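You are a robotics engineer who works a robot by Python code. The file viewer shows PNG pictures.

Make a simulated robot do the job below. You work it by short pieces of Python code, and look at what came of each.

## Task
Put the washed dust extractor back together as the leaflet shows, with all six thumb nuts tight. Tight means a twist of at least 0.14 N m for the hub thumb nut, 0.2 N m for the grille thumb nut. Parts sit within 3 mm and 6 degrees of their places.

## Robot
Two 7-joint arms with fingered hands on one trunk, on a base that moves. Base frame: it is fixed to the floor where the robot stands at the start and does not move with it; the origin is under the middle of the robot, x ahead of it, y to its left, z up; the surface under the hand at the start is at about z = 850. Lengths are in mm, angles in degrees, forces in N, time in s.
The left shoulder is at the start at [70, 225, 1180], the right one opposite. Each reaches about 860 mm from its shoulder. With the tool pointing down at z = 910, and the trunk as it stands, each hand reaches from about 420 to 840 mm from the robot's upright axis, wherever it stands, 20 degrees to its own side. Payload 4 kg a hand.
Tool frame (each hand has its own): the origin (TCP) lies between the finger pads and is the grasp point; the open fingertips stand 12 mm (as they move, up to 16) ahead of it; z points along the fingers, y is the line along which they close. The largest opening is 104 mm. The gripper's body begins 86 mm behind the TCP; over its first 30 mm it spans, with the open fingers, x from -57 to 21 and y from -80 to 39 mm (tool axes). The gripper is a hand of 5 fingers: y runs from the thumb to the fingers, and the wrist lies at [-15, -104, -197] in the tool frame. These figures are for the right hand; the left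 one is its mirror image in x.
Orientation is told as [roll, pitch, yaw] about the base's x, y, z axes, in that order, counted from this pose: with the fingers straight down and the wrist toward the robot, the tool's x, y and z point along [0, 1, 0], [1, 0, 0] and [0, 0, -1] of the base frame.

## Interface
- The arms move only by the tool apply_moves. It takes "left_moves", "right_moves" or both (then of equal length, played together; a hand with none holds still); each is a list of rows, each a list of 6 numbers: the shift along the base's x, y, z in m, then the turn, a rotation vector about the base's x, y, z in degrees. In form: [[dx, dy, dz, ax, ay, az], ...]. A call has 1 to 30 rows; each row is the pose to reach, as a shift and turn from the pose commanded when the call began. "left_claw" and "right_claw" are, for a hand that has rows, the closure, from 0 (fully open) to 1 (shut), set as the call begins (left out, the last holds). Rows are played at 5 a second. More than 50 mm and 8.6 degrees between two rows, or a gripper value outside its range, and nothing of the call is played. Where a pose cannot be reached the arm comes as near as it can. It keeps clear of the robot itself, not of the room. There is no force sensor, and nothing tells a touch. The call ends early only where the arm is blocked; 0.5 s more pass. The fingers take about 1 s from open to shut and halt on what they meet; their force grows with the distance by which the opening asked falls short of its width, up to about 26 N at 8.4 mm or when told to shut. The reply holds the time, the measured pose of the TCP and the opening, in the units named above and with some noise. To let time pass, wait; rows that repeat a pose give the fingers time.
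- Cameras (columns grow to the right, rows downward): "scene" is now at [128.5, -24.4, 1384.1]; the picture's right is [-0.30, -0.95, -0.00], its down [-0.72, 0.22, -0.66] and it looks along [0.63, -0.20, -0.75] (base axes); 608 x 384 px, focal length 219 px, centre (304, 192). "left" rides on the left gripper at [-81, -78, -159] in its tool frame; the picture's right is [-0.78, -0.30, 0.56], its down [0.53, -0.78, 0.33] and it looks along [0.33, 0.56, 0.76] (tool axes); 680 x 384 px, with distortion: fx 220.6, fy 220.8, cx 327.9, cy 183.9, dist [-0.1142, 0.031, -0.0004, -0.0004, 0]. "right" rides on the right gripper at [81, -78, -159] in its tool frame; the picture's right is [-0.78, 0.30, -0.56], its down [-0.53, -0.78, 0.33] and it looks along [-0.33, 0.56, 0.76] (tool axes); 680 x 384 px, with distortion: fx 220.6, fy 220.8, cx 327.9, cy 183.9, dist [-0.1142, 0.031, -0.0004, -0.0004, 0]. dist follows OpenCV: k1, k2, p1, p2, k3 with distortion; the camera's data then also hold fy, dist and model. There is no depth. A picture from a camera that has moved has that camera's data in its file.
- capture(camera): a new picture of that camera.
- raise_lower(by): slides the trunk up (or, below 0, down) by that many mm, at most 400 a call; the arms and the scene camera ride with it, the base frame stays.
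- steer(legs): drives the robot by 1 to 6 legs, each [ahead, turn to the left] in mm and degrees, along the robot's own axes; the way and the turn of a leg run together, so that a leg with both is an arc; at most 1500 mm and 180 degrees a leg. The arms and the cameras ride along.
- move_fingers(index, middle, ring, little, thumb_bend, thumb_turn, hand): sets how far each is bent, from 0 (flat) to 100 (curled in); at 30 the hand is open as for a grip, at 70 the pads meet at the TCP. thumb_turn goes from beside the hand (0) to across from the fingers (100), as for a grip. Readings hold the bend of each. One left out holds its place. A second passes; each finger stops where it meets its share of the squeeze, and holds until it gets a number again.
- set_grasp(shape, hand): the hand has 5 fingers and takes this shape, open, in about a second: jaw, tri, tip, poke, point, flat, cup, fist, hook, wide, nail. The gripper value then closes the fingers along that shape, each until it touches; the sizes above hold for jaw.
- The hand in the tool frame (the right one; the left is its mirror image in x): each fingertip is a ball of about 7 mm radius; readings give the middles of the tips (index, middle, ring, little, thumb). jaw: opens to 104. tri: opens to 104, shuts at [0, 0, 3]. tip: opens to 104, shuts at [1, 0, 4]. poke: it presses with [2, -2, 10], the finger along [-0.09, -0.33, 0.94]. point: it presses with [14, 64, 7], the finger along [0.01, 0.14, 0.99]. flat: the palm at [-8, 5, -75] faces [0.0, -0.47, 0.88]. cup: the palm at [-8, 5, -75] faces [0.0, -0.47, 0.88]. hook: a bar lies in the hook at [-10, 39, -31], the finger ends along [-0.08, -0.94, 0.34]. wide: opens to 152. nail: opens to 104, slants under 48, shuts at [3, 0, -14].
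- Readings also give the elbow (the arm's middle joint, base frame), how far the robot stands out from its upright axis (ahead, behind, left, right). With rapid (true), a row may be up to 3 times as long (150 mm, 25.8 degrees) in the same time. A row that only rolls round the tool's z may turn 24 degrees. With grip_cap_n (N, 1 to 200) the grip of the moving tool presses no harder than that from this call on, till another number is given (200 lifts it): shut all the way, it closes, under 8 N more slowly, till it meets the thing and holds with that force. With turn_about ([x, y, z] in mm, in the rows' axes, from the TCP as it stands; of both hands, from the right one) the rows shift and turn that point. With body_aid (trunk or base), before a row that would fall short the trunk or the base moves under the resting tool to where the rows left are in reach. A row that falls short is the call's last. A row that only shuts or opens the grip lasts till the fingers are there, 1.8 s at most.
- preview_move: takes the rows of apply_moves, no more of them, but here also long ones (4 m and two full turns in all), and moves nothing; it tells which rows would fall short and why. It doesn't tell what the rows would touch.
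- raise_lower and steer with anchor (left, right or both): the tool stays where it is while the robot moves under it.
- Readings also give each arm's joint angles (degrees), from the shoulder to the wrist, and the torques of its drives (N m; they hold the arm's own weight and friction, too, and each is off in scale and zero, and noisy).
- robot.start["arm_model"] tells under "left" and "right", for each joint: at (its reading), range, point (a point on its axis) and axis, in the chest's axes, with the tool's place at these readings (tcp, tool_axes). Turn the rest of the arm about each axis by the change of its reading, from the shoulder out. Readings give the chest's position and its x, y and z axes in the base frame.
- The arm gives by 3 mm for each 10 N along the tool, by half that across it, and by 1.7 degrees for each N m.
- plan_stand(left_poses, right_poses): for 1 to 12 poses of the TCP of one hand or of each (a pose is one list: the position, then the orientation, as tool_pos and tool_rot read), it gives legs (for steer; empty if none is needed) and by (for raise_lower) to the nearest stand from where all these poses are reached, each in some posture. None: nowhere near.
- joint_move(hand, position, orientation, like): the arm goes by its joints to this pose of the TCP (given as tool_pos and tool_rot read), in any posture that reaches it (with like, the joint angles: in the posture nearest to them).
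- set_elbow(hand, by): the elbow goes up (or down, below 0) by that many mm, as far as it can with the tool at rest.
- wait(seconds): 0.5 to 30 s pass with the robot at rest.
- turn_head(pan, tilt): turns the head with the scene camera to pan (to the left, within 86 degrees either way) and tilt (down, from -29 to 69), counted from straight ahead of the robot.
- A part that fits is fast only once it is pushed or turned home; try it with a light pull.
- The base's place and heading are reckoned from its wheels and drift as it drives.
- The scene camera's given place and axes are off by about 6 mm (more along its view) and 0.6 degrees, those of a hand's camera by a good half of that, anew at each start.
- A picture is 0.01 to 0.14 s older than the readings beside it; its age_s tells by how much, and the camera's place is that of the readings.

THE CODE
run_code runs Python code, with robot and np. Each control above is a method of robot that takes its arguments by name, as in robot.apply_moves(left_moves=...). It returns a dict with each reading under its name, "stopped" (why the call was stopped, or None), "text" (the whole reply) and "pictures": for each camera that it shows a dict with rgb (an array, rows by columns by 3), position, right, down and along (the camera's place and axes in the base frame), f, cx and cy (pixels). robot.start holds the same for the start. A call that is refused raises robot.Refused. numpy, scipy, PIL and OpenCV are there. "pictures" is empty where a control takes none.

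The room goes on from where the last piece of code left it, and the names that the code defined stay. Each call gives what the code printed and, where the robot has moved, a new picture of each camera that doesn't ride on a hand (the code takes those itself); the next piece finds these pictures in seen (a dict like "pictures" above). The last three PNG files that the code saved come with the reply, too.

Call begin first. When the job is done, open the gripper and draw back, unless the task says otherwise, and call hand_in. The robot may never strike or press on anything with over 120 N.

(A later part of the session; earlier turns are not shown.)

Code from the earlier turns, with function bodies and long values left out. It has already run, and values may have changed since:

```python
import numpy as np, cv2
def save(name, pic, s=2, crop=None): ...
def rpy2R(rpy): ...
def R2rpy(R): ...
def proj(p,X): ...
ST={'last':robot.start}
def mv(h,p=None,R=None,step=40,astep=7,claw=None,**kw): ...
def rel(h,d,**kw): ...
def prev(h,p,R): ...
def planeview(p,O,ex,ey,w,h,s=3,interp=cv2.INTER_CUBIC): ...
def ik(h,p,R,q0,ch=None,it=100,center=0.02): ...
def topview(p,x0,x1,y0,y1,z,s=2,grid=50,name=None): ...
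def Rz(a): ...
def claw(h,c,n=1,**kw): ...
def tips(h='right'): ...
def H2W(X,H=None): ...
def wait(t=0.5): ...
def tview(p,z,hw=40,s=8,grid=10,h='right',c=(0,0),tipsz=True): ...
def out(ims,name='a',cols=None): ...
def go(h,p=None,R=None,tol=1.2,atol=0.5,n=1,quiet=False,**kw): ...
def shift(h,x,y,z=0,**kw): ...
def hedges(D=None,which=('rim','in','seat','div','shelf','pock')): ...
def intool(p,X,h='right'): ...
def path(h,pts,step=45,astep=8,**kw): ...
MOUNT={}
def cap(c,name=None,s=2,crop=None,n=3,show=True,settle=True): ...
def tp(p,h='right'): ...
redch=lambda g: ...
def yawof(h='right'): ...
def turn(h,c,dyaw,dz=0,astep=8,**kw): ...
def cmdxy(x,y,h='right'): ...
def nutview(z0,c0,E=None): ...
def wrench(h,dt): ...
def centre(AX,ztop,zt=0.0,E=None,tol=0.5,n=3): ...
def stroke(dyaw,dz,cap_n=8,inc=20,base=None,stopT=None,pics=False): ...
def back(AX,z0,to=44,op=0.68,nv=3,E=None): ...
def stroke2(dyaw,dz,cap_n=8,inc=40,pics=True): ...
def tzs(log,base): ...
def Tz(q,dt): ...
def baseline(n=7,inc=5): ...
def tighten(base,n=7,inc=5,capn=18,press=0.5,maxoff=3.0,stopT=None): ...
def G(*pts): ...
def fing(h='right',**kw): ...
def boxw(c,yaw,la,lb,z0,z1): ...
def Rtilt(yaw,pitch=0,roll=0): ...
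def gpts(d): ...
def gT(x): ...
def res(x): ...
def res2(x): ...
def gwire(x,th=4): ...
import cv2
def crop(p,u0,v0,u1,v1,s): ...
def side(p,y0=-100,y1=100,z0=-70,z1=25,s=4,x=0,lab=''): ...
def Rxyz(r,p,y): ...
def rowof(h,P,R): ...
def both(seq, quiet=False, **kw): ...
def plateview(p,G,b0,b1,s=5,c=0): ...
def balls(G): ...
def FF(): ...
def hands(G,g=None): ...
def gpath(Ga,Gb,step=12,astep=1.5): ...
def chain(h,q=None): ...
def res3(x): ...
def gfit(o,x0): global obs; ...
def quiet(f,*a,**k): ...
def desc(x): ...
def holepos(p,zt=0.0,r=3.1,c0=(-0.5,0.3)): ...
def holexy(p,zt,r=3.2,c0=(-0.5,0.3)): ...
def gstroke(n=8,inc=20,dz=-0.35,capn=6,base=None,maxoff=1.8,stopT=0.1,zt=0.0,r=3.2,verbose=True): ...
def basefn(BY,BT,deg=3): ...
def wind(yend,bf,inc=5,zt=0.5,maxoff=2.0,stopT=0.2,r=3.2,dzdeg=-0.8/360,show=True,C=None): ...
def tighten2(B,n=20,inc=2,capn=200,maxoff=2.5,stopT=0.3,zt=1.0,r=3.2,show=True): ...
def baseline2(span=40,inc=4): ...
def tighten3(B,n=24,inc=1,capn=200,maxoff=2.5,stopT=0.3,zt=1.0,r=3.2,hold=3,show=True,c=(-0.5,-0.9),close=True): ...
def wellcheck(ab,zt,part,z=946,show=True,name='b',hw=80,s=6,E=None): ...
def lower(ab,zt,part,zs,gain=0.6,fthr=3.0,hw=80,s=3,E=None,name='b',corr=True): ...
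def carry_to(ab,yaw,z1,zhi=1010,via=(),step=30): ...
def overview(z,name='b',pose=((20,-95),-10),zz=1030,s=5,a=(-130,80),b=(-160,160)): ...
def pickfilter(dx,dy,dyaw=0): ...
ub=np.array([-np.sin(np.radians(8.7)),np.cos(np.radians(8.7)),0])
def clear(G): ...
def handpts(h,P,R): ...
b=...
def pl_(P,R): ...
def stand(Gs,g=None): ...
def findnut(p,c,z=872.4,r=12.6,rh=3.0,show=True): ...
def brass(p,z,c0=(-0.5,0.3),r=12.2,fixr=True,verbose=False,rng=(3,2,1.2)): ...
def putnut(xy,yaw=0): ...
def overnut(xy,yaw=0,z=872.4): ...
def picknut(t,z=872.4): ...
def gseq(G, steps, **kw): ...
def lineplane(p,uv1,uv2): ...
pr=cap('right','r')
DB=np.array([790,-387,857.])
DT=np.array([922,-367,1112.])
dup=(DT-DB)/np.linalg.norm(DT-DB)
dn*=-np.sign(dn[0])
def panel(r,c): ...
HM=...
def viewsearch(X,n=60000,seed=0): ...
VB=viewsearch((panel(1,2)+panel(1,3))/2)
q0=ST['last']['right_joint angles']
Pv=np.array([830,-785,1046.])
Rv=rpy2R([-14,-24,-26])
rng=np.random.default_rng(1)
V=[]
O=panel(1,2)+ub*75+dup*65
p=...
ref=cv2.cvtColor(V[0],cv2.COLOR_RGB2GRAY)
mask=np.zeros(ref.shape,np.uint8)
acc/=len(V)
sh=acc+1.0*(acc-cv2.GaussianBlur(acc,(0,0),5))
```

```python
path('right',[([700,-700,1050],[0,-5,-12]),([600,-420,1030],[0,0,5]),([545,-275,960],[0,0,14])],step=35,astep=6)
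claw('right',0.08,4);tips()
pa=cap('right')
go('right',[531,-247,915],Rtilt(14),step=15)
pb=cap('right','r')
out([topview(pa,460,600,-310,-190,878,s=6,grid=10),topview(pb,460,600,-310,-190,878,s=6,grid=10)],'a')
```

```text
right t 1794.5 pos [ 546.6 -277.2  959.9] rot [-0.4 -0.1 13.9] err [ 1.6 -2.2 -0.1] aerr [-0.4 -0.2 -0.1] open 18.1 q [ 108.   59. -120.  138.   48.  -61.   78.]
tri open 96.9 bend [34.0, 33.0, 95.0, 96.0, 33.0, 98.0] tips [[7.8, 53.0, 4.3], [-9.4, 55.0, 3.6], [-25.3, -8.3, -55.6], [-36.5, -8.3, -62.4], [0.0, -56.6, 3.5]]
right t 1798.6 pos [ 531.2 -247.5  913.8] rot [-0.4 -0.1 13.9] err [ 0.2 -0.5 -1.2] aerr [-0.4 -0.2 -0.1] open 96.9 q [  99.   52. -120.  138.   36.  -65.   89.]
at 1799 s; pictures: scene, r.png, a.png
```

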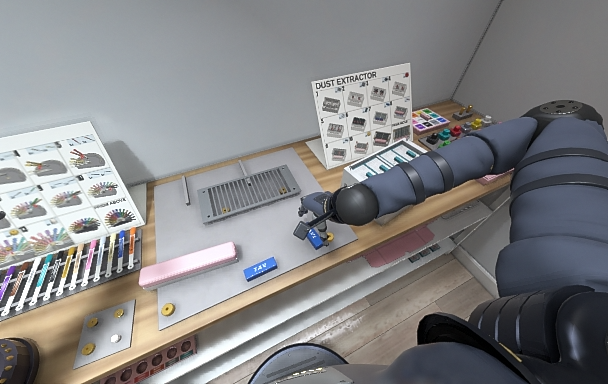

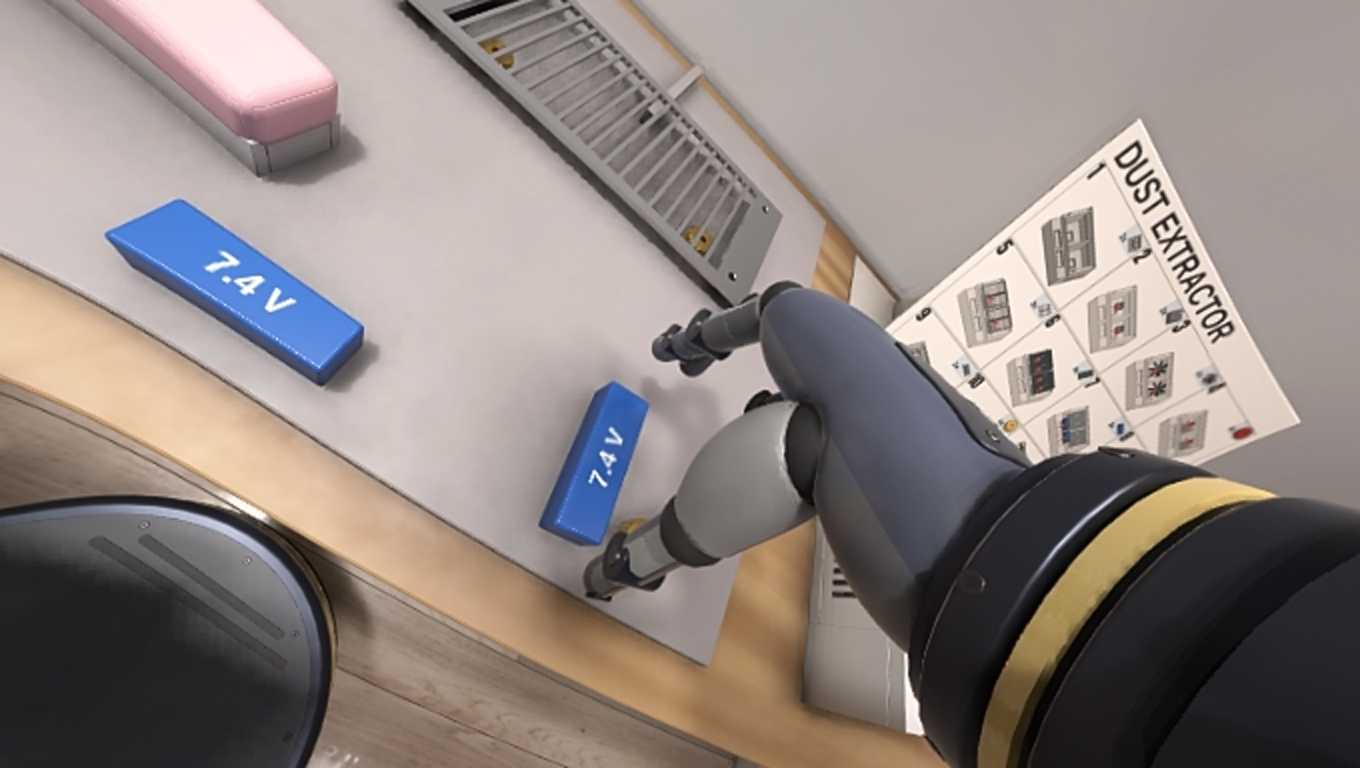

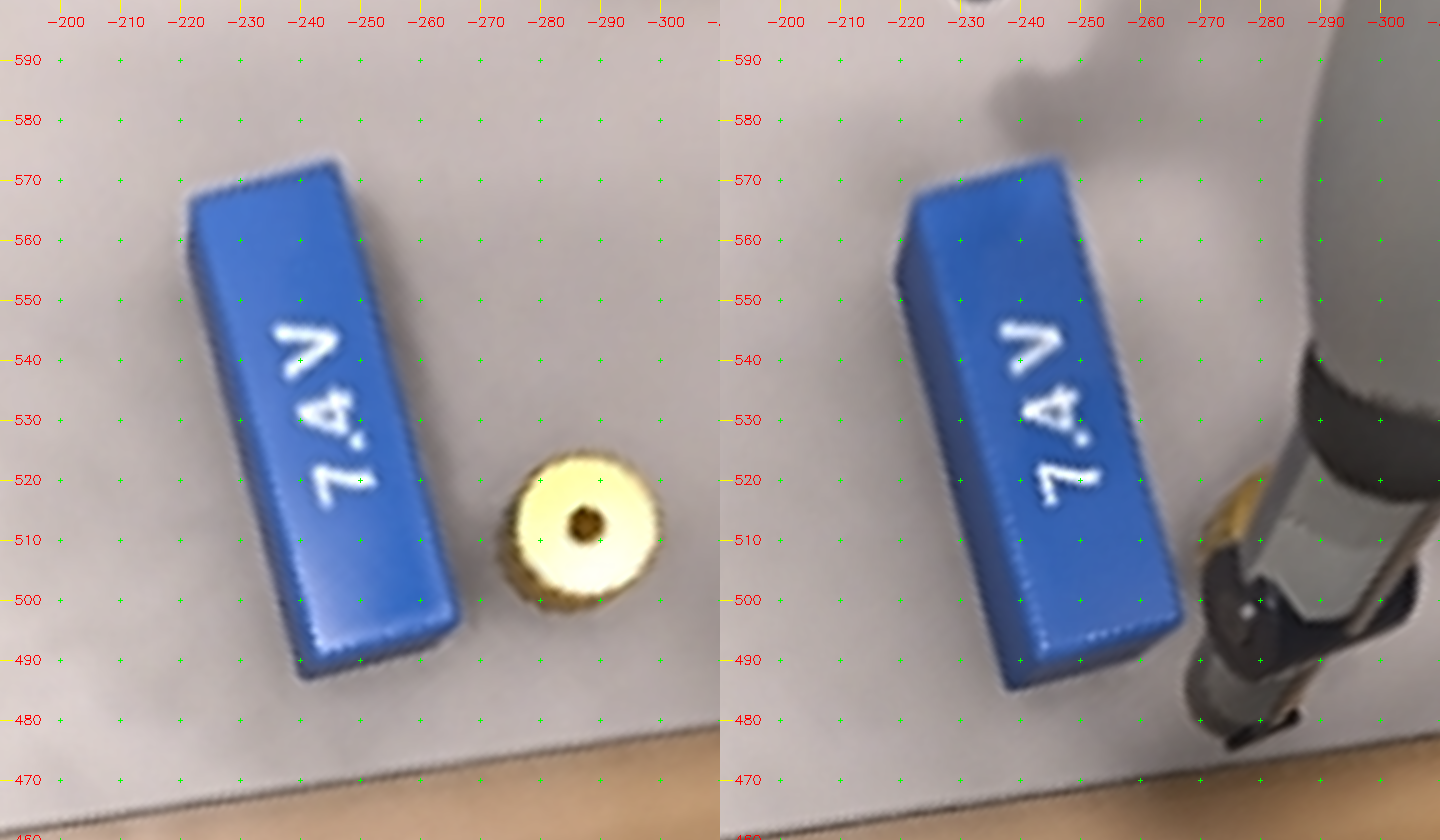

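```python
go('right',[532,-244.5,892],Rtilt(14.6),step=10)
p=cap('right');out([tview(p,878.5,hw=65,s=8)],'a')
```

```text
right t 1801.1 pos [ 531.5 -244.3  891.7] rot [-0.3 -0.1 14.4] err [-0.5  0.2 -0.3] aerr [-0.3 -0.2 -0.2] open 96.9 q [  96.   50. -122.  137.   32.  -64.   90.]
at 1802 s; pictures: scene, a.png
```

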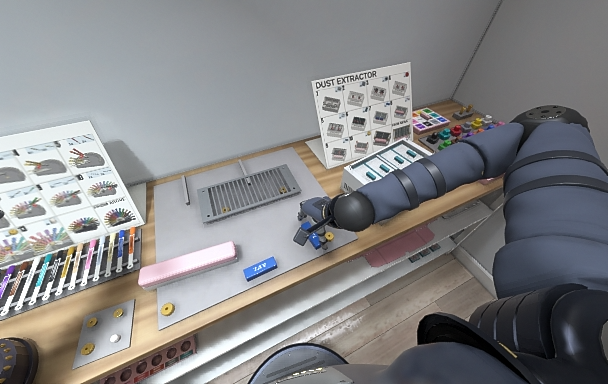

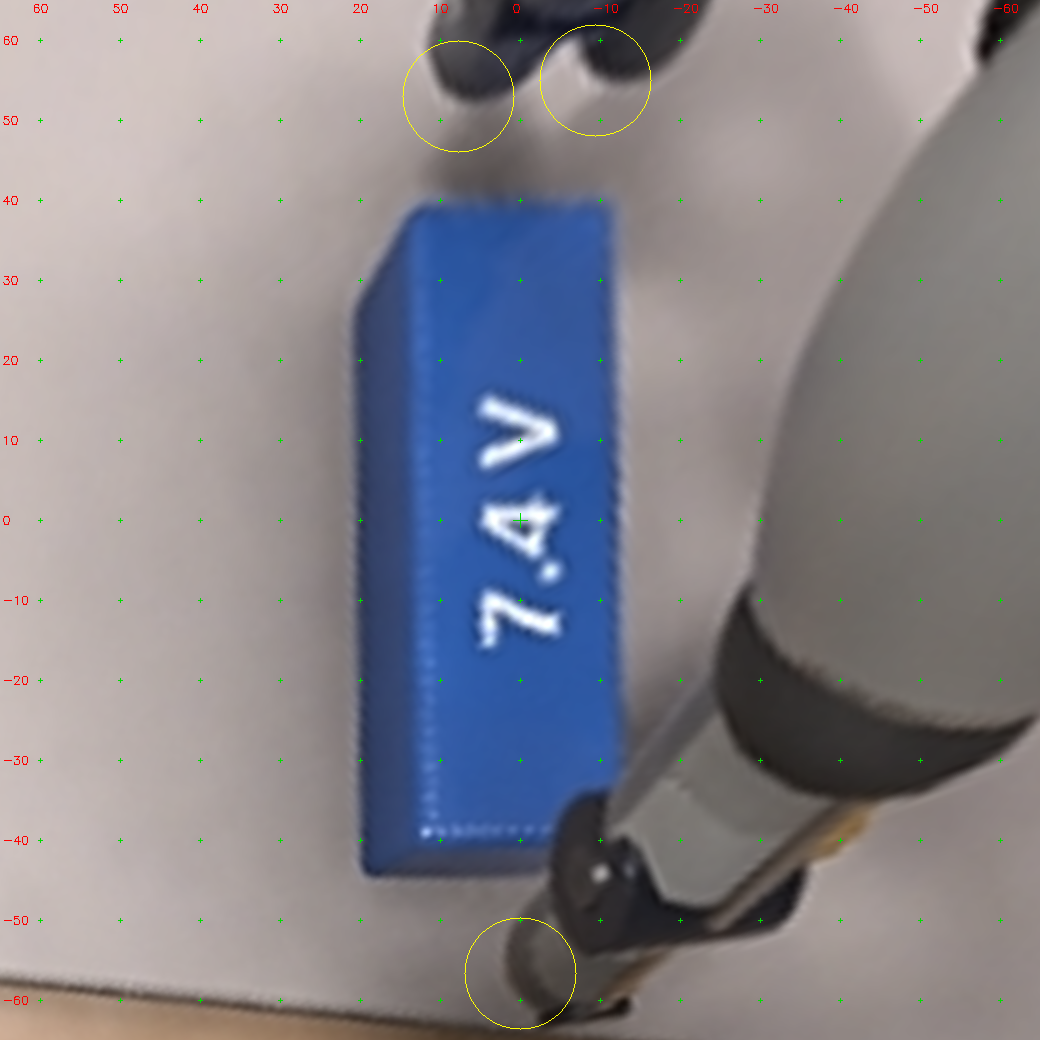

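```python
turn('right',cmdxy(0,0),1.0)
shift('right',0.6,0.3,876.6-tp(p)[2],step=4)
p=cap('right',n=2);zg=tp(p)[2];BZ=878.5-zg;print('grip z',zg,BZ)
claw('right',1.0,6,grip_cap_n=8);tips()
rel('right',[0,0,5],step=2,quiet=True);rel('right',[0,0,15],step=4)
p=cap('right');tips();out([tview(p,tp(p)[2]+BZ,hw=65,s=8)],'a')
```

```text
right t 1803.1 pos [ 532.4 -244.1  877.5] rot [-0.3 -0.1 15.3] err [ 0.3 -0.3  0.9] aerr [-0.3 -0.2 -0.3] open 96.9 q [  94.   50. -122.  135.   29.  -62.   90.]
grip z 877.3987084304608 1.1012915695391712
tri open 79.9 bend [36.0, 41.0, 100.0, 100.0, 41.0, 99.0] tips [[9.1, 49.5, 5.7], [-9.0, 44.8, 3.7], [-24.8, -7.1, -63.4], [-35.3, -7.8, -68.5], [1.3, -44.4, 2.8]]
right t 1807.7 pos [ 532.  -244.6  895.9] rot [-0.4 -0.1 15.4] err [-0.1 -0.8 -0.7] aerr [-0.4 -0.2 -0.2] open 80.0 q [  96.   51. -122.  137.   32.  -63.   89.]
tri open 79.5 bend [37.0, 40.0, 100.0, 100.0, 41.0, 99.0] tips [[9.2, 49.7, 5.0], [-8.2, 45.8, 3.6], [-25.2, -5.5, -66.1], [-37.0, -5.8, -71.0], [-0.9, -45.2, 2.5]]
at 1808 s; pictures: scene, a.png
```

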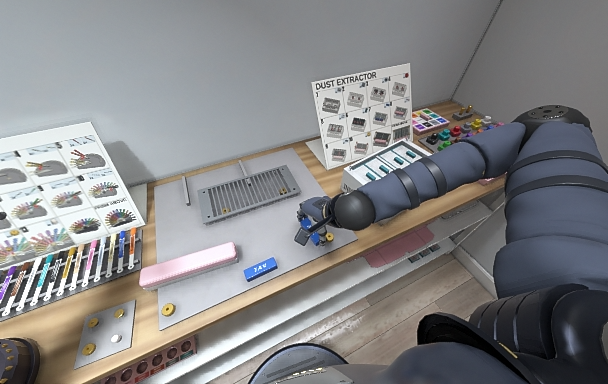

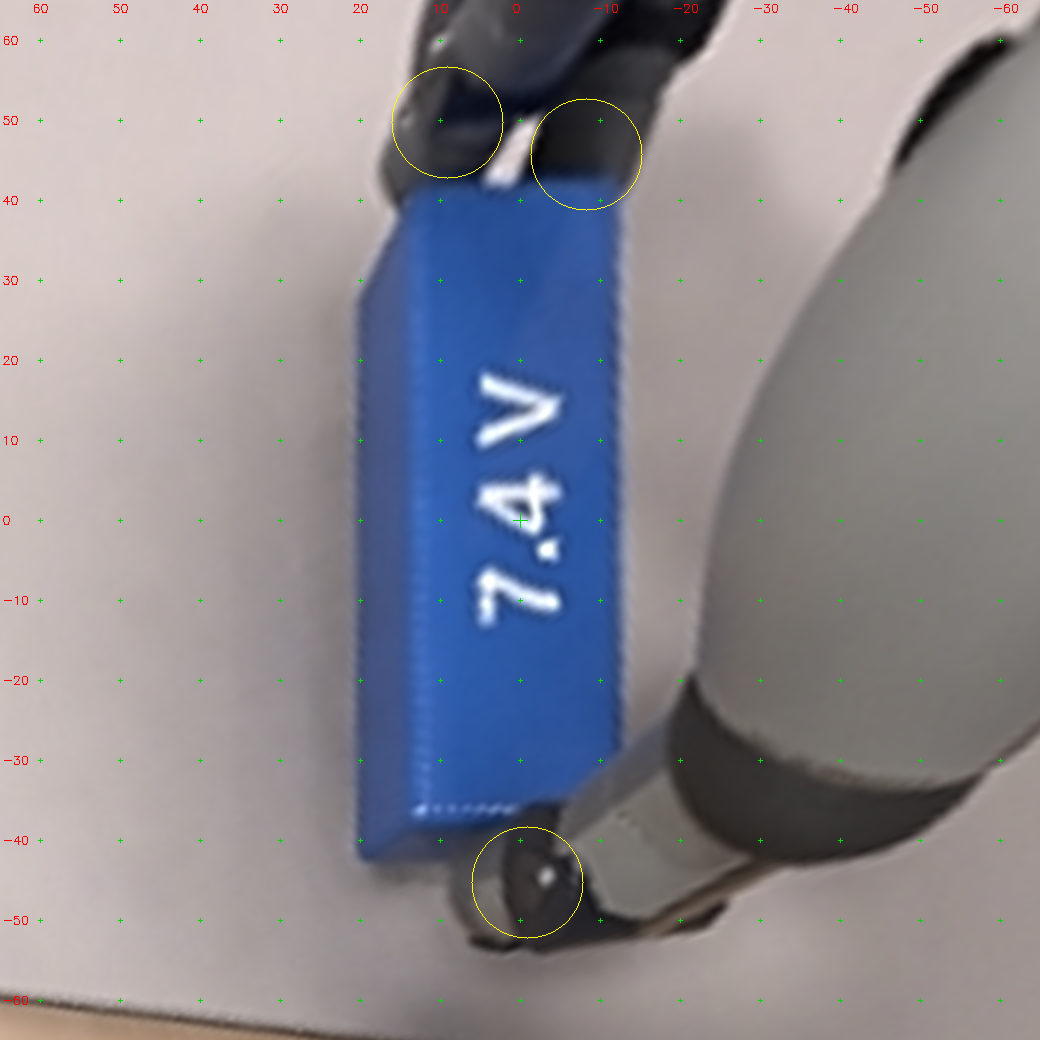

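```python
AB=(-94.15,48.55);part=(0.3,2.3)
W=H2W((AB[0],AB[1],0))
print(W);prev('right',[W[0],W[1],935],Rtilt(-72.4))
mv('right',[535,-250,960],step=15,quiet=True)
carry_to(AB,-72.4,958,zhi=1000,via=[((560,-380,1000),-30)],step=25)
EH=hedges(which=('rim','in','shelf','pock'))
d,p=wellcheck(AB,BZ,part,z=921.9,E=EH)
out([tview(p,tp(p)[2]+BZ,hw=70,s=6),tview(p,921.9,hw=70,s=6,tipsz=False)],'b')
```

```text
[ 560.  -541.7    0. ]
every row is in reach
right fingertips at the last pose, as now bent (base frame): [[584.0, -586.0, 929.0], [566.0, -588.0, 930.0], [535.0, -545.0, 1000.0], [523.0, -547.0, 1005.0], [546.0, -499.0, 931.0]]
right t 1814.2 pos [ 559.2 -541.1  957.1] rot [ -0.3   0.  -72. ] err [-0.8  0.6 -0.9] aerr [-0.1  0.3  0.4] open 8.8 q [ 110.   75. -122.  120.   56.  -94.  118.]
fit [ 663.7 -559.5   17.7    2. ] target in tool [ -0.1   0.8 -35.1] d [-0.4 -1.5] tcp z 957.0 yaw rel -89.7
at 1815 s; pictures: scene, b.png
```

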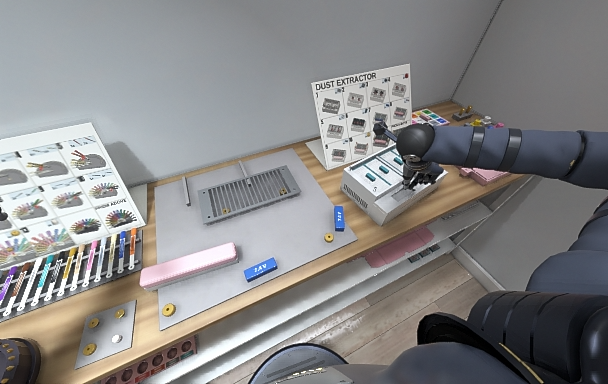

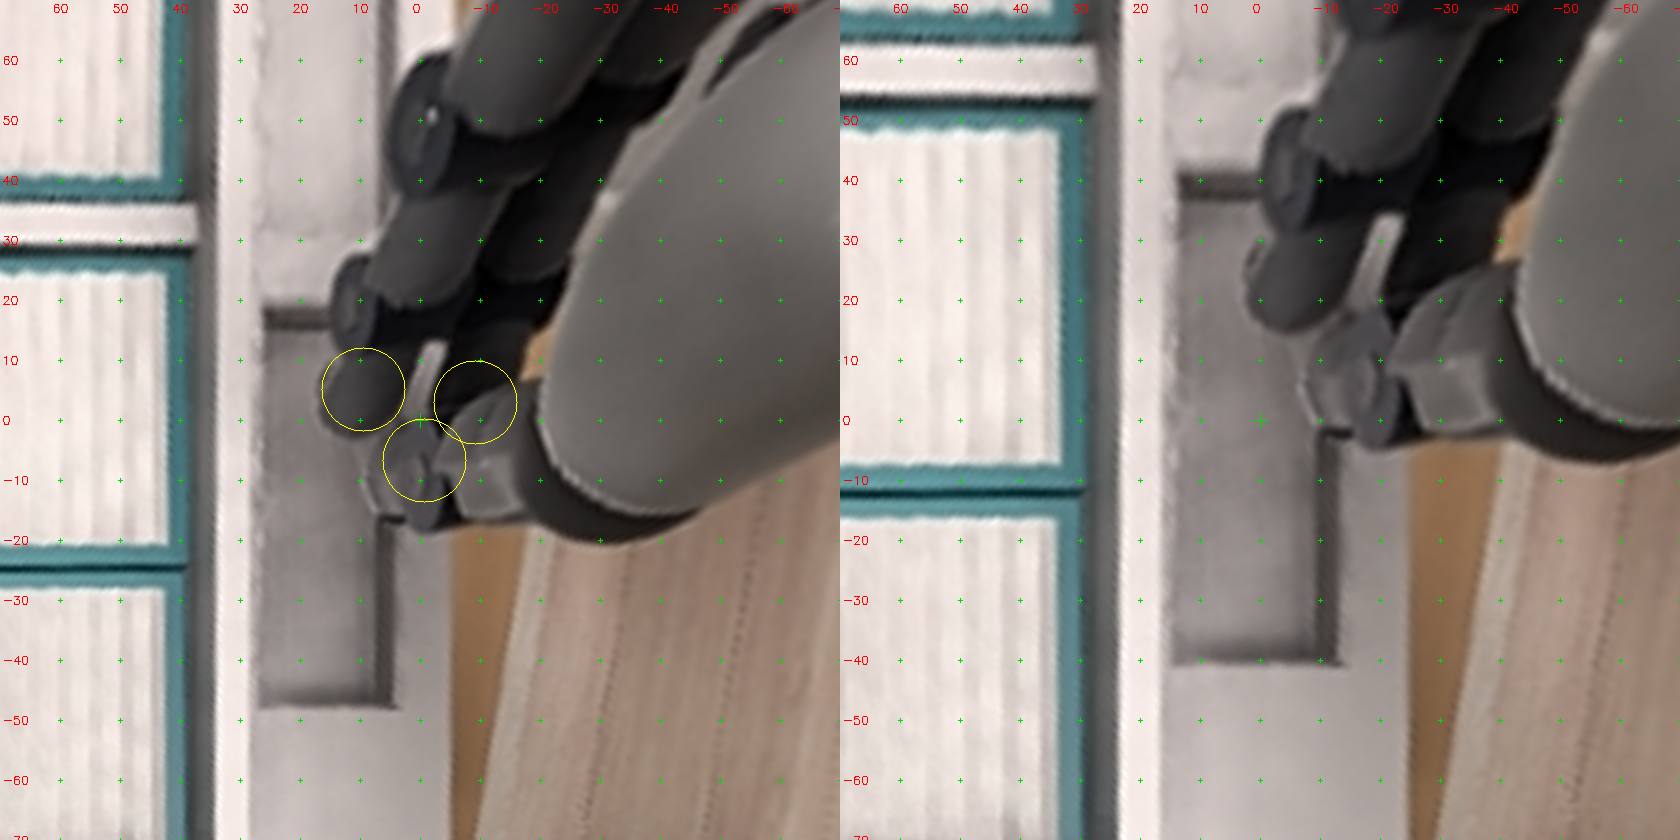

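```python
rel('right',[0,0,50],quiet=True);claw('right',0.08,4)
path('right',[([560,-420,1010],[0,0,-30]),([565,-350,975],[0,0,0])],step=30,astep=6)
pa=cap('right','r')
out([topview(pa,460,680,-420,-200,878,s=5,grid=10)],'a')
```

```text
right t 1820.2 pos [ 565.8 -350.6  973.5] rot [-0.3  0.1  0.1] err [ 0.8 -0.6 -1.5] aerr [-0.3  0.1  0.1] open 94.0 q [ 112.   69. -120.  135.   52.  -65.   76.]
at 1821 s; pictures: scene, r.png, a.png
```

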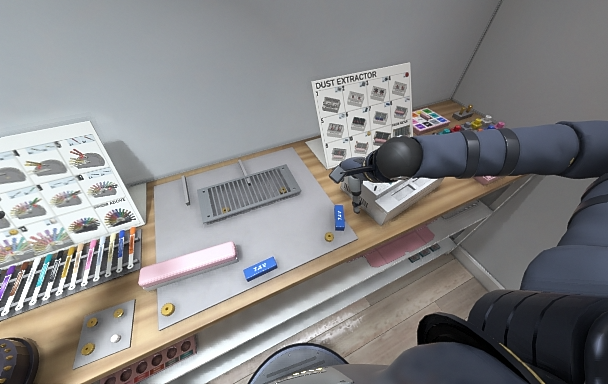

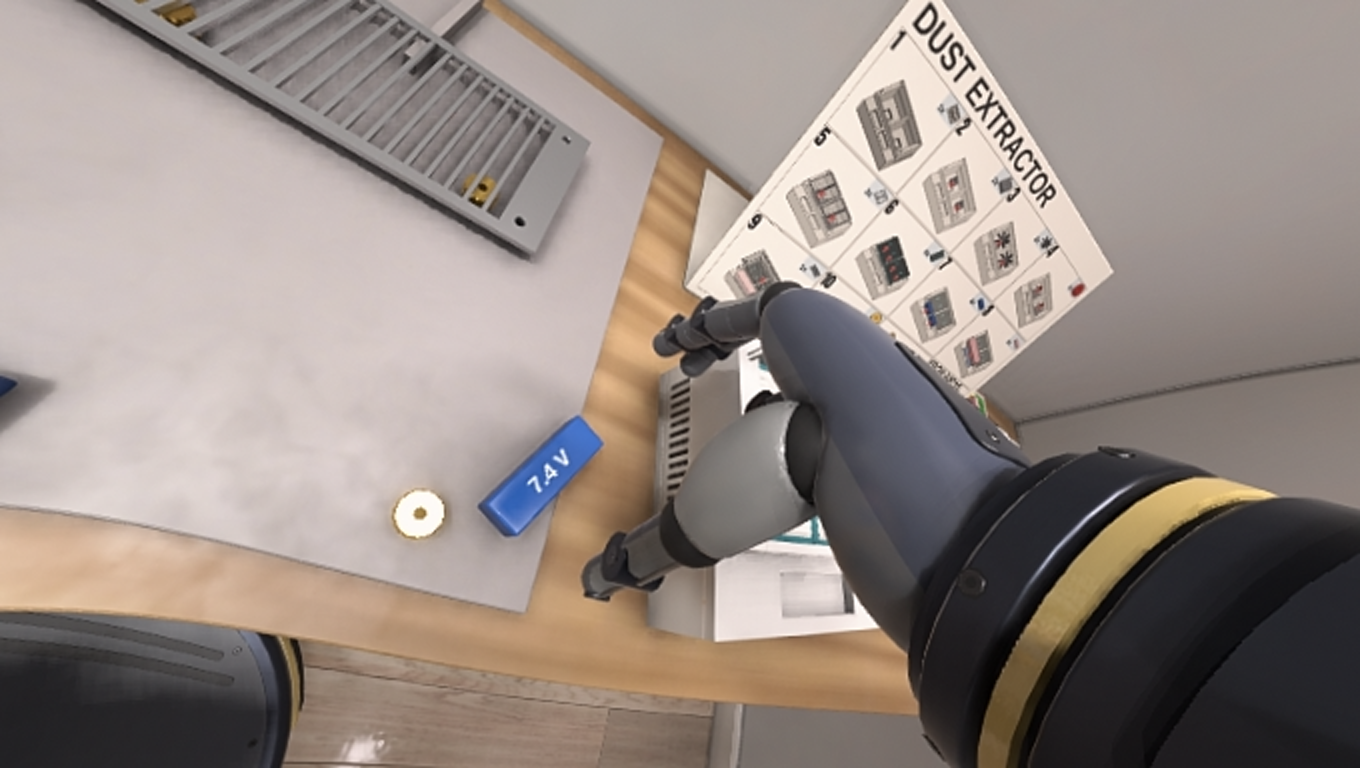

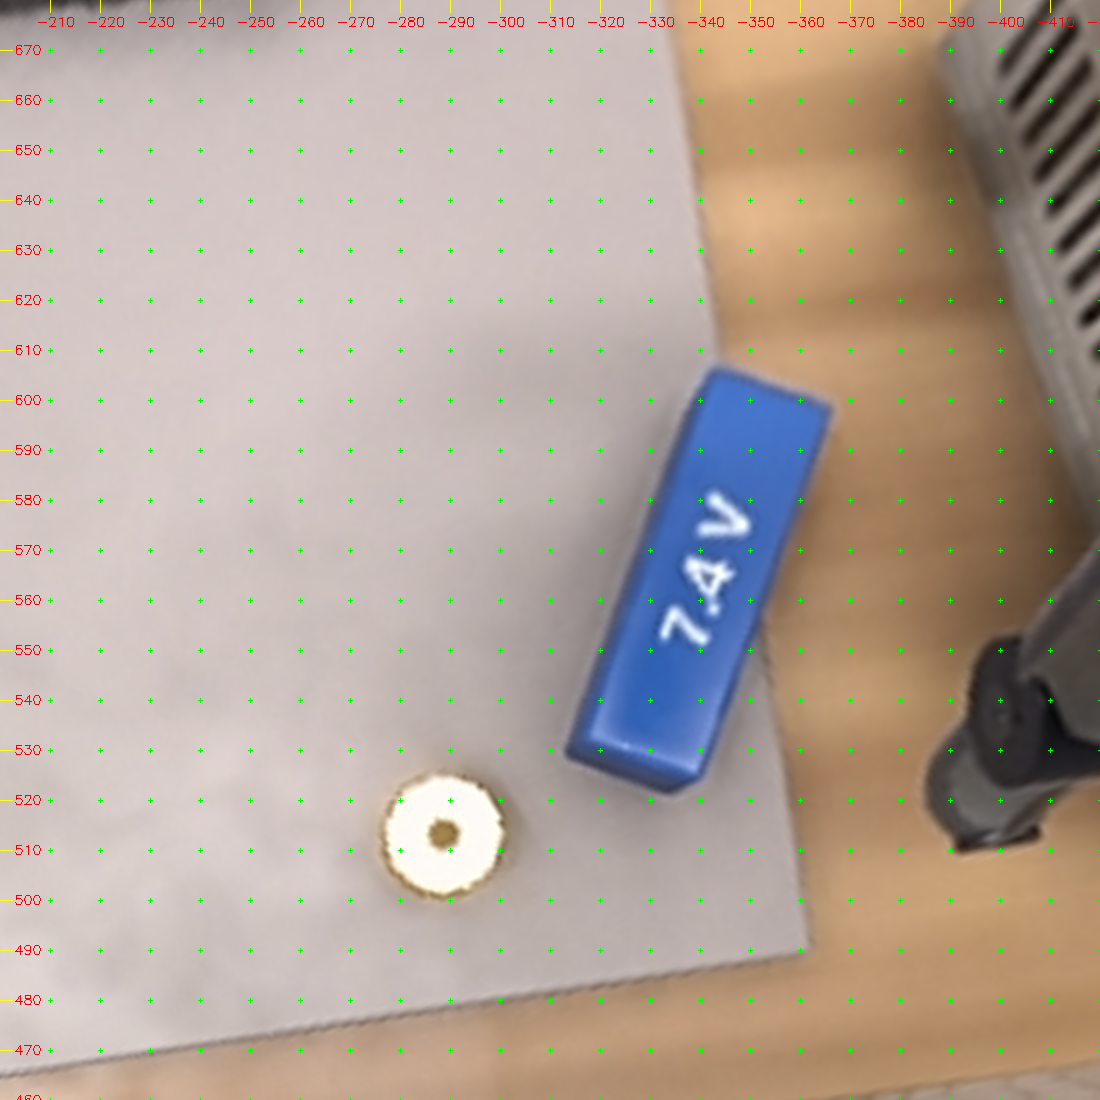

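```python
go('right',[565,-341,930],Rtilt(-19.5),step=15,quiet=True)
go('right',[565,-341,895],Rtilt(-19.5),step=8)
p=cap('right');out([tview(p,878.5,hw=65,s=8)],'a')
```

```text
right t 1825.0 pos [ 565.1 -341.6  895.9] rot [  0.    0.  -19.2] err [ 0.1 -0.6  0.9] aerr [0.  0.  0.3] open 94.0 q [  98.   57. -123.  132.   37.  -76.  108.]
at 1825 s; pictures: scene, a.png
```

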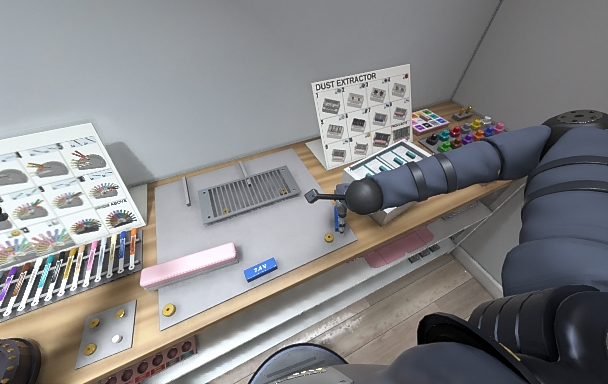

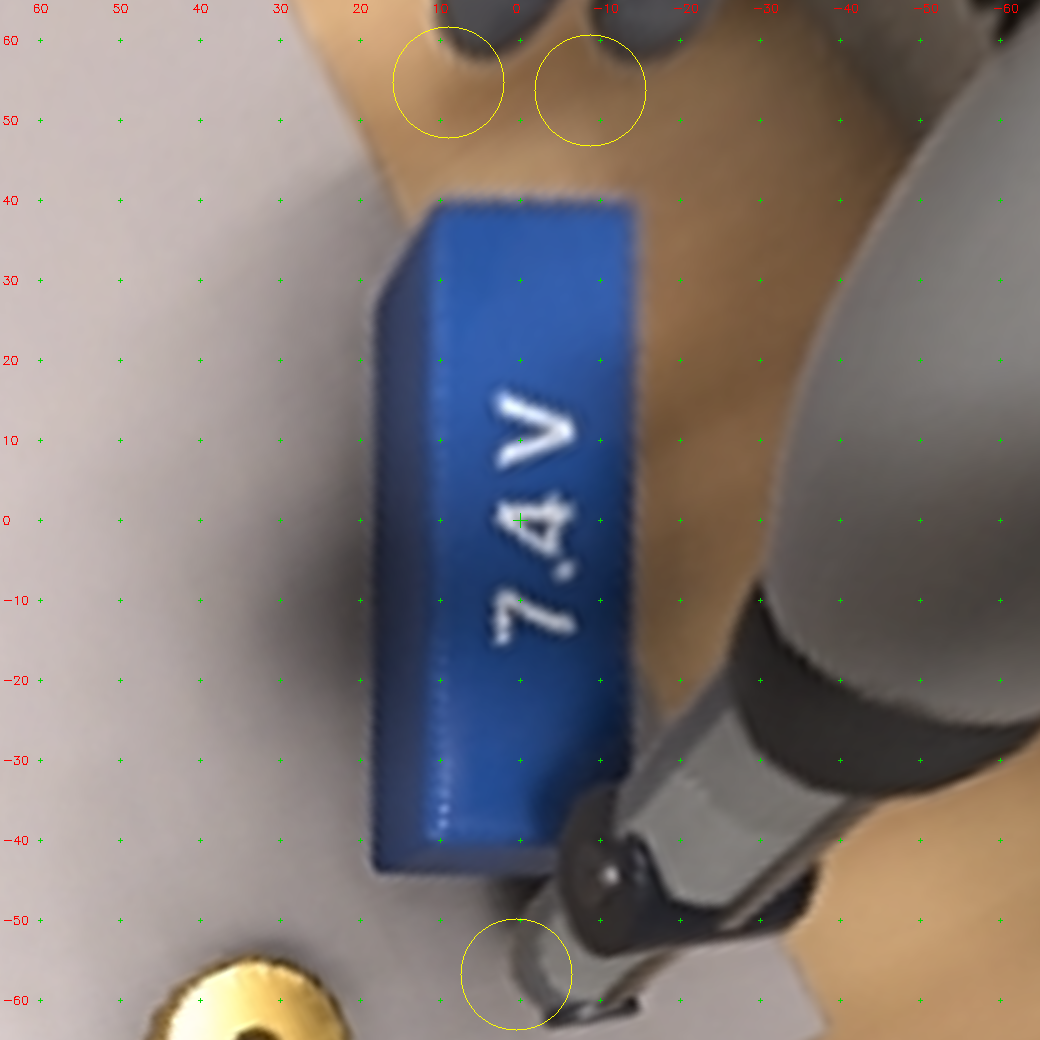

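```python
shift('right',-1.8,0,873-tp(p)[2],step=4)
p=cap('right',n=2);zg=tp(p)[2];BZ=878.5-zg;print('grip z',zg,BZ)
claw('right',1.0,6,grip_cap_n=10);tips()
def labelpos(p,zt):
    im=tview(p,tp(p)[2]+zt,hw=25,s=8,grid=1000,tipsz=False).astype(float)
    w=np.clip(im[...,0]-np.median(im[40:-40,140:260,0])-35,0,None);w[:40]=0;w[-40:]=0;w[:,:130]=0;w[:,-130:]=0
    v,u=np.indices(w.shape);cu,cv_=(w*u).sum()/w.sum(),(w*v).sum()/w.sum()
    return np.round([25-cu/8,25-cv_/8],2)
p=cap('right',n=1,settle=False);print(labelpos(p,BZ));ims=[tview(p,tp(p)[2]+BZ,hw=65,s=4)]
rel('right',[0,0,6],step=2,quiet=True)
for i in range(6):
    p=cap('right',n=1);print(ST['last']['clock'],labelpos(p,BZ),ST['last']['right_opening'],[ST['last']['right_fingertips'][k] for k in (0,1,4)],ST['last']['right_bend']);wait(1.2)
    if i in (0,5): ims.append(tview(p,tp(p)[2]+BZ,hw=65,s=4))
out(ims,'a')
```

```text
right t 1826.9 pos [ 564.7 -343.7  873.3] rot [  0.    0.  -19.2] err [ 0.3 -1.   0.6] aerr [0.  0.  0.3] open 94.0 q [  95.   56. -124.  130.   33.  -74.  110.]
grip z 873.0837088122589 5.416291187741081
tri open 74.9 bend [42.0, 42.0, 100.0, 100.0, 41.0, 99.0] tips [[8.0, 43.1, 4.7], [-8.8, 44.2, 3.7], [-26.0, -6.6, -63.6], [-36.4, -6.4, -69.1], [0.3, -47.1, 3.4]]
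[1.1 2.5]
1831.1 [1.1 2.5] 74.9 [[8.1, 43.6, 3.9], [-8.8, 44.2, 3.7], [0.3, -47.1, 3.4]] [42.0, 42.0, 100.0, 100.0, 41.0, 99.0]
1832.8 [1.4 2.4] 73.8 [[8.1, 43.6, 3.9], [-8.8, 44.2, 3.7], [0.7, -46.3, 2.8]] [42.0, 42.0, 100.0, 100.0, 42.0, 98.0]
1834.5 [0.9 2.5] 75.4 [[8.1, 43.6, 3.9], [-8.8, 44.2, 3.7], [0.1, -46.7, 2.4]] [42.0, 42.0, 100.0, 100.0, 40.0, 99.0]
1836.2 [1.4 2.3] 75.4 [[8.4, 43.4, 4.2], [-9.1, 43.2, 3.2], [1.4, -47.3, 2.8]] [42.0, 42.0, 100.0, 100.0, 40.0, 99.0]
1838.0 [1.4 2.3] 75.4 [[8.4, 43.4, 4.2], [-9.1, 43.2, 3.2], [1.4, -47.3, 2.8]] [42.0, 42.0, 100.0, 100.0, 40.0, 99.0]
1839.7 [0.9 2.5] 75.1 [[8.4, 43.4, 4.2], [-8.7, 43.8, 3.7], [0.1, -46.6, 3.0]] [42.0, 42.0, 100.0, 100.0, 40.0, 99.0]
at 1841 s; pictures: scene, a.png
```

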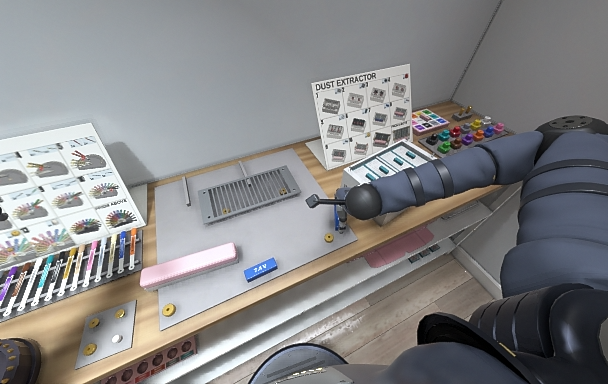

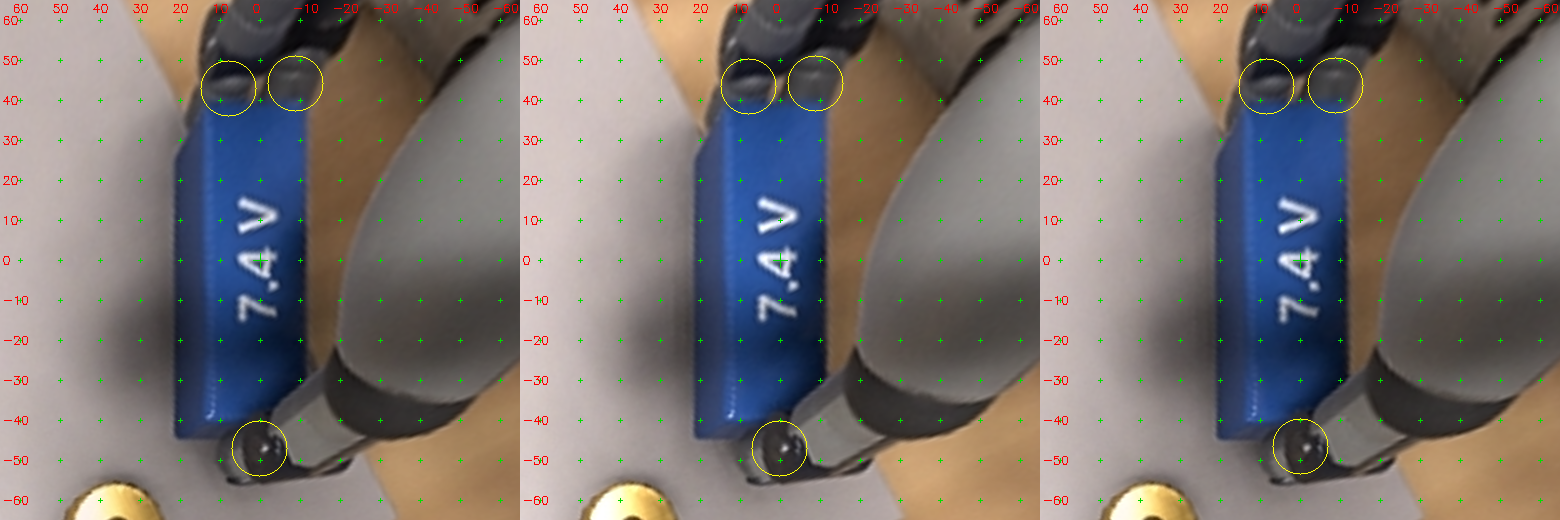

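```python
mv('right',[575,-330,890],step=8,quiet=True)
mv('right',[580,-325,893],Rtilt(-72.4),astep=4)
p=cap('right',n=1);lp=labelpos(p,BZ);print(lp,ST['last']['right_opening'])
if np.abs(lp-[1.1,2.4]).max()<1.0:
    mv('right',[580,-330,985],step=12,quiet=True)
    p=cap('right',n=1);lp=labelpos(p,BZ);print(lp,ST['last']['right_opening'])
    W=H2W((AB[0],AB[1],0));part=(0.9,0.0)
    path('right',[([W[0],W[1],985],[0,0,-72.4]),([W[0],W[1],950],[0,0,-72.4])],step=14)
    d,p=wellcheck(AB,BZ,part,z=921.9,E=EH);print(labelpos(p,BZ))
out([tview(p,tp(p)[2]+BZ,hw=70,s=6),tview(p,921.9,hw=70,s=6,tipsz=False)],'b')
```

```text
right t 1845.1 pos [ 580.4 -324.4  894.3] rot [ -0.1   0.1 -72.4] err [0.4 0.6 1.3] aerr [0.1 0.1 0. ] open 75.9 q [  89.   38. -110.  115.   63. -104.  151.]
[1.1 2.2] 74.4
[1.1 2.1] 74.4
right t 1852.4 pos [ 560.6 -541.1  950.4] rot [ -0.2   0.1 -72.3] err [0.6 0.6 0.4] aerr [0.  0.2 0.1] open 74.4 q [ 108.   75. -121.  120.   54.  -93.  119.]
fit [ 663.8 -559.9   17.6    1.3] target in tool [ -0.7  -0.5 -28.5] d [-1.6 -0.5] tcp z 950.4 yaw rel -89.9
[1.5 4.5]
at 1853 s; pictures: scene, b.png
```

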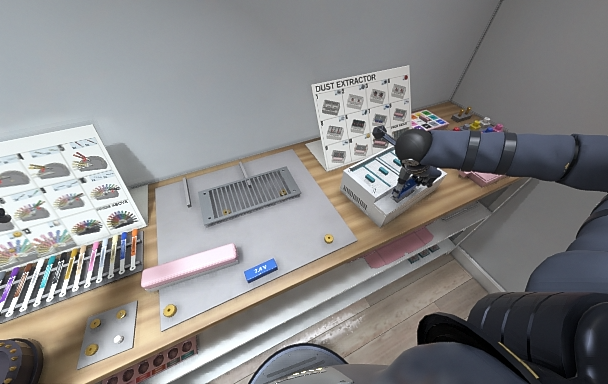

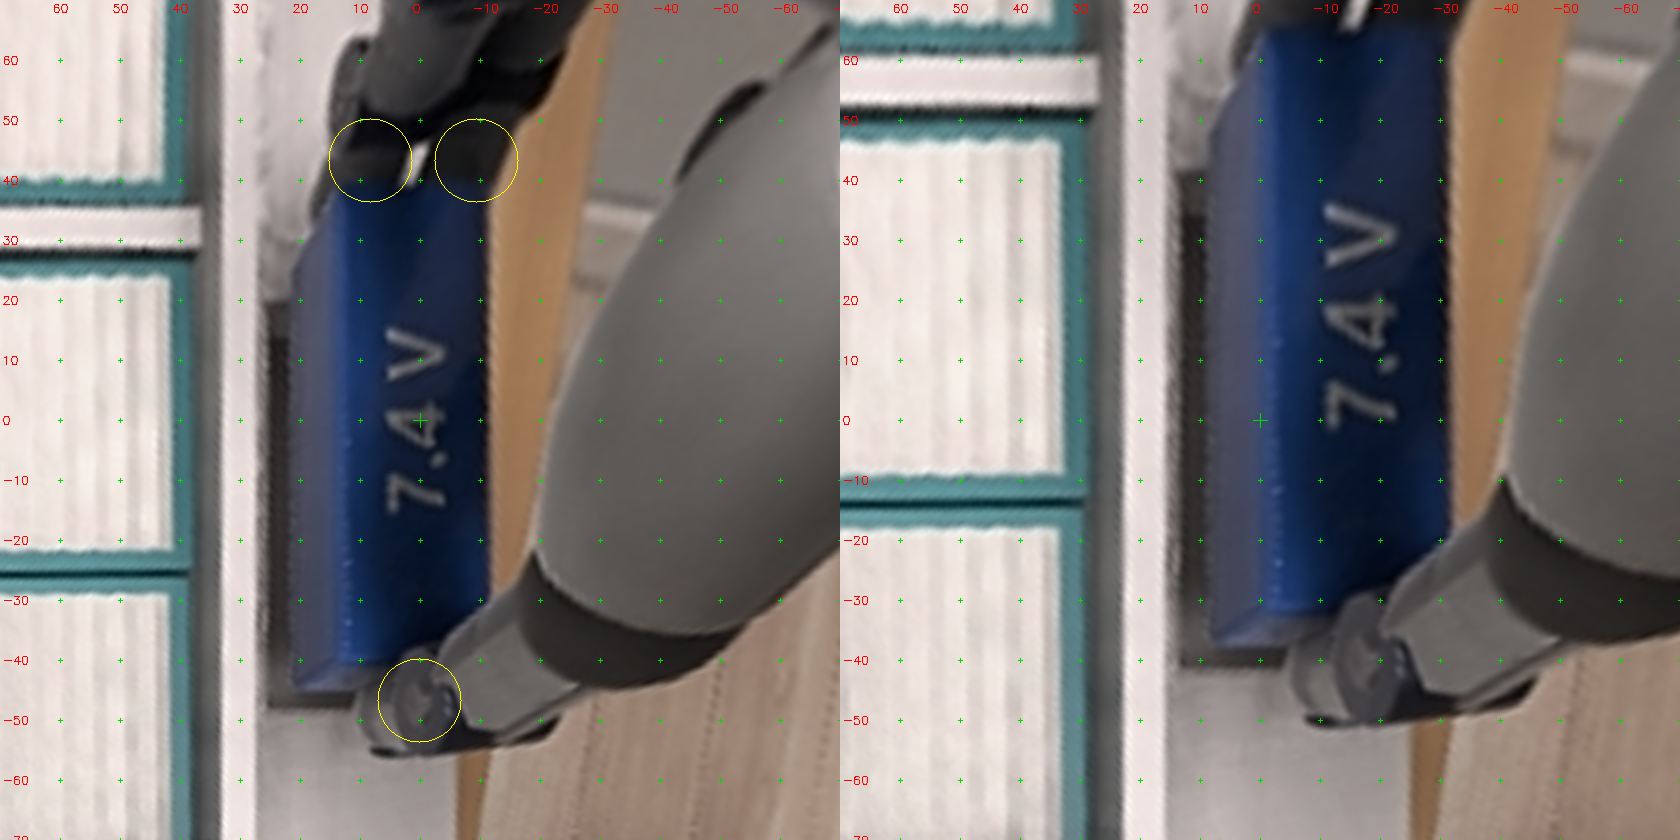

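```python
part=(1.0,-0.3)
turn('right',cmdxy(*part),-0.5);shift('right',-1.6,-0.3,0,quiet=True)
p=lower(AB,BZ,part,[-5,-4,-3,-2,-1.5,-1.2],E=EH,hw=60,s=4,fthr=3.0)
```

```text
F [-0.1  0.9  1. ] cmd 945.0 op 76.6 fit [ 663.8 -558.9   17.6    2.4] target in tool [ 1.   0.  -0.5] d [0.  0.3] tcp z 946.5 yaw rel -90.4
F [-0.2  0.9  0.5] cmd 941.0 op 75.0 fit [ 664.8 -559.    17.6    1.1] target in tool [ 1.7 -0.5  5.6] d [ 0.7 -0.2] tcp z 940.4 yaw rel -90.41
F [-1.   0.8  1.4] cmd 938.0 op 76.0 fit [ 664.9 -559.8   17.6    2.3] target in tool [ 1.7 -0.5  7.8] d [ 0.7 -0.2] tcp z 938.2 yaw rel -90.43
F [-0.1  0.9  0.9] cmd 936.0 op 74.9 fit [ 664.5 -560.4   17.6    1.3] target in tool [ 0.4 -0.3 10.2] d [-0.6  0. ] tcp z 935.8 yaw rel -90.42
F [-0.8  0.6  1.9] cmd 934.5 op 74.7 fit [ 663.5 -559.7   17.6    1.7] target in tool [ 0.5 -0.3 11. ] d [-0.5 -0. ] tcp z 935.0 yaw rel -90.41
F [ 0.5 -0.2  2. ] cmd 933.3 op 74.3 fit [ 664.4 -559.9   17.6    2.6] target in tool [ 1.1 -0.4 11.2] d [ 0.1 -0.1] tcp z 934.8 yaw rel -90.41
at 1861 s; pictures: scene, b.png
```

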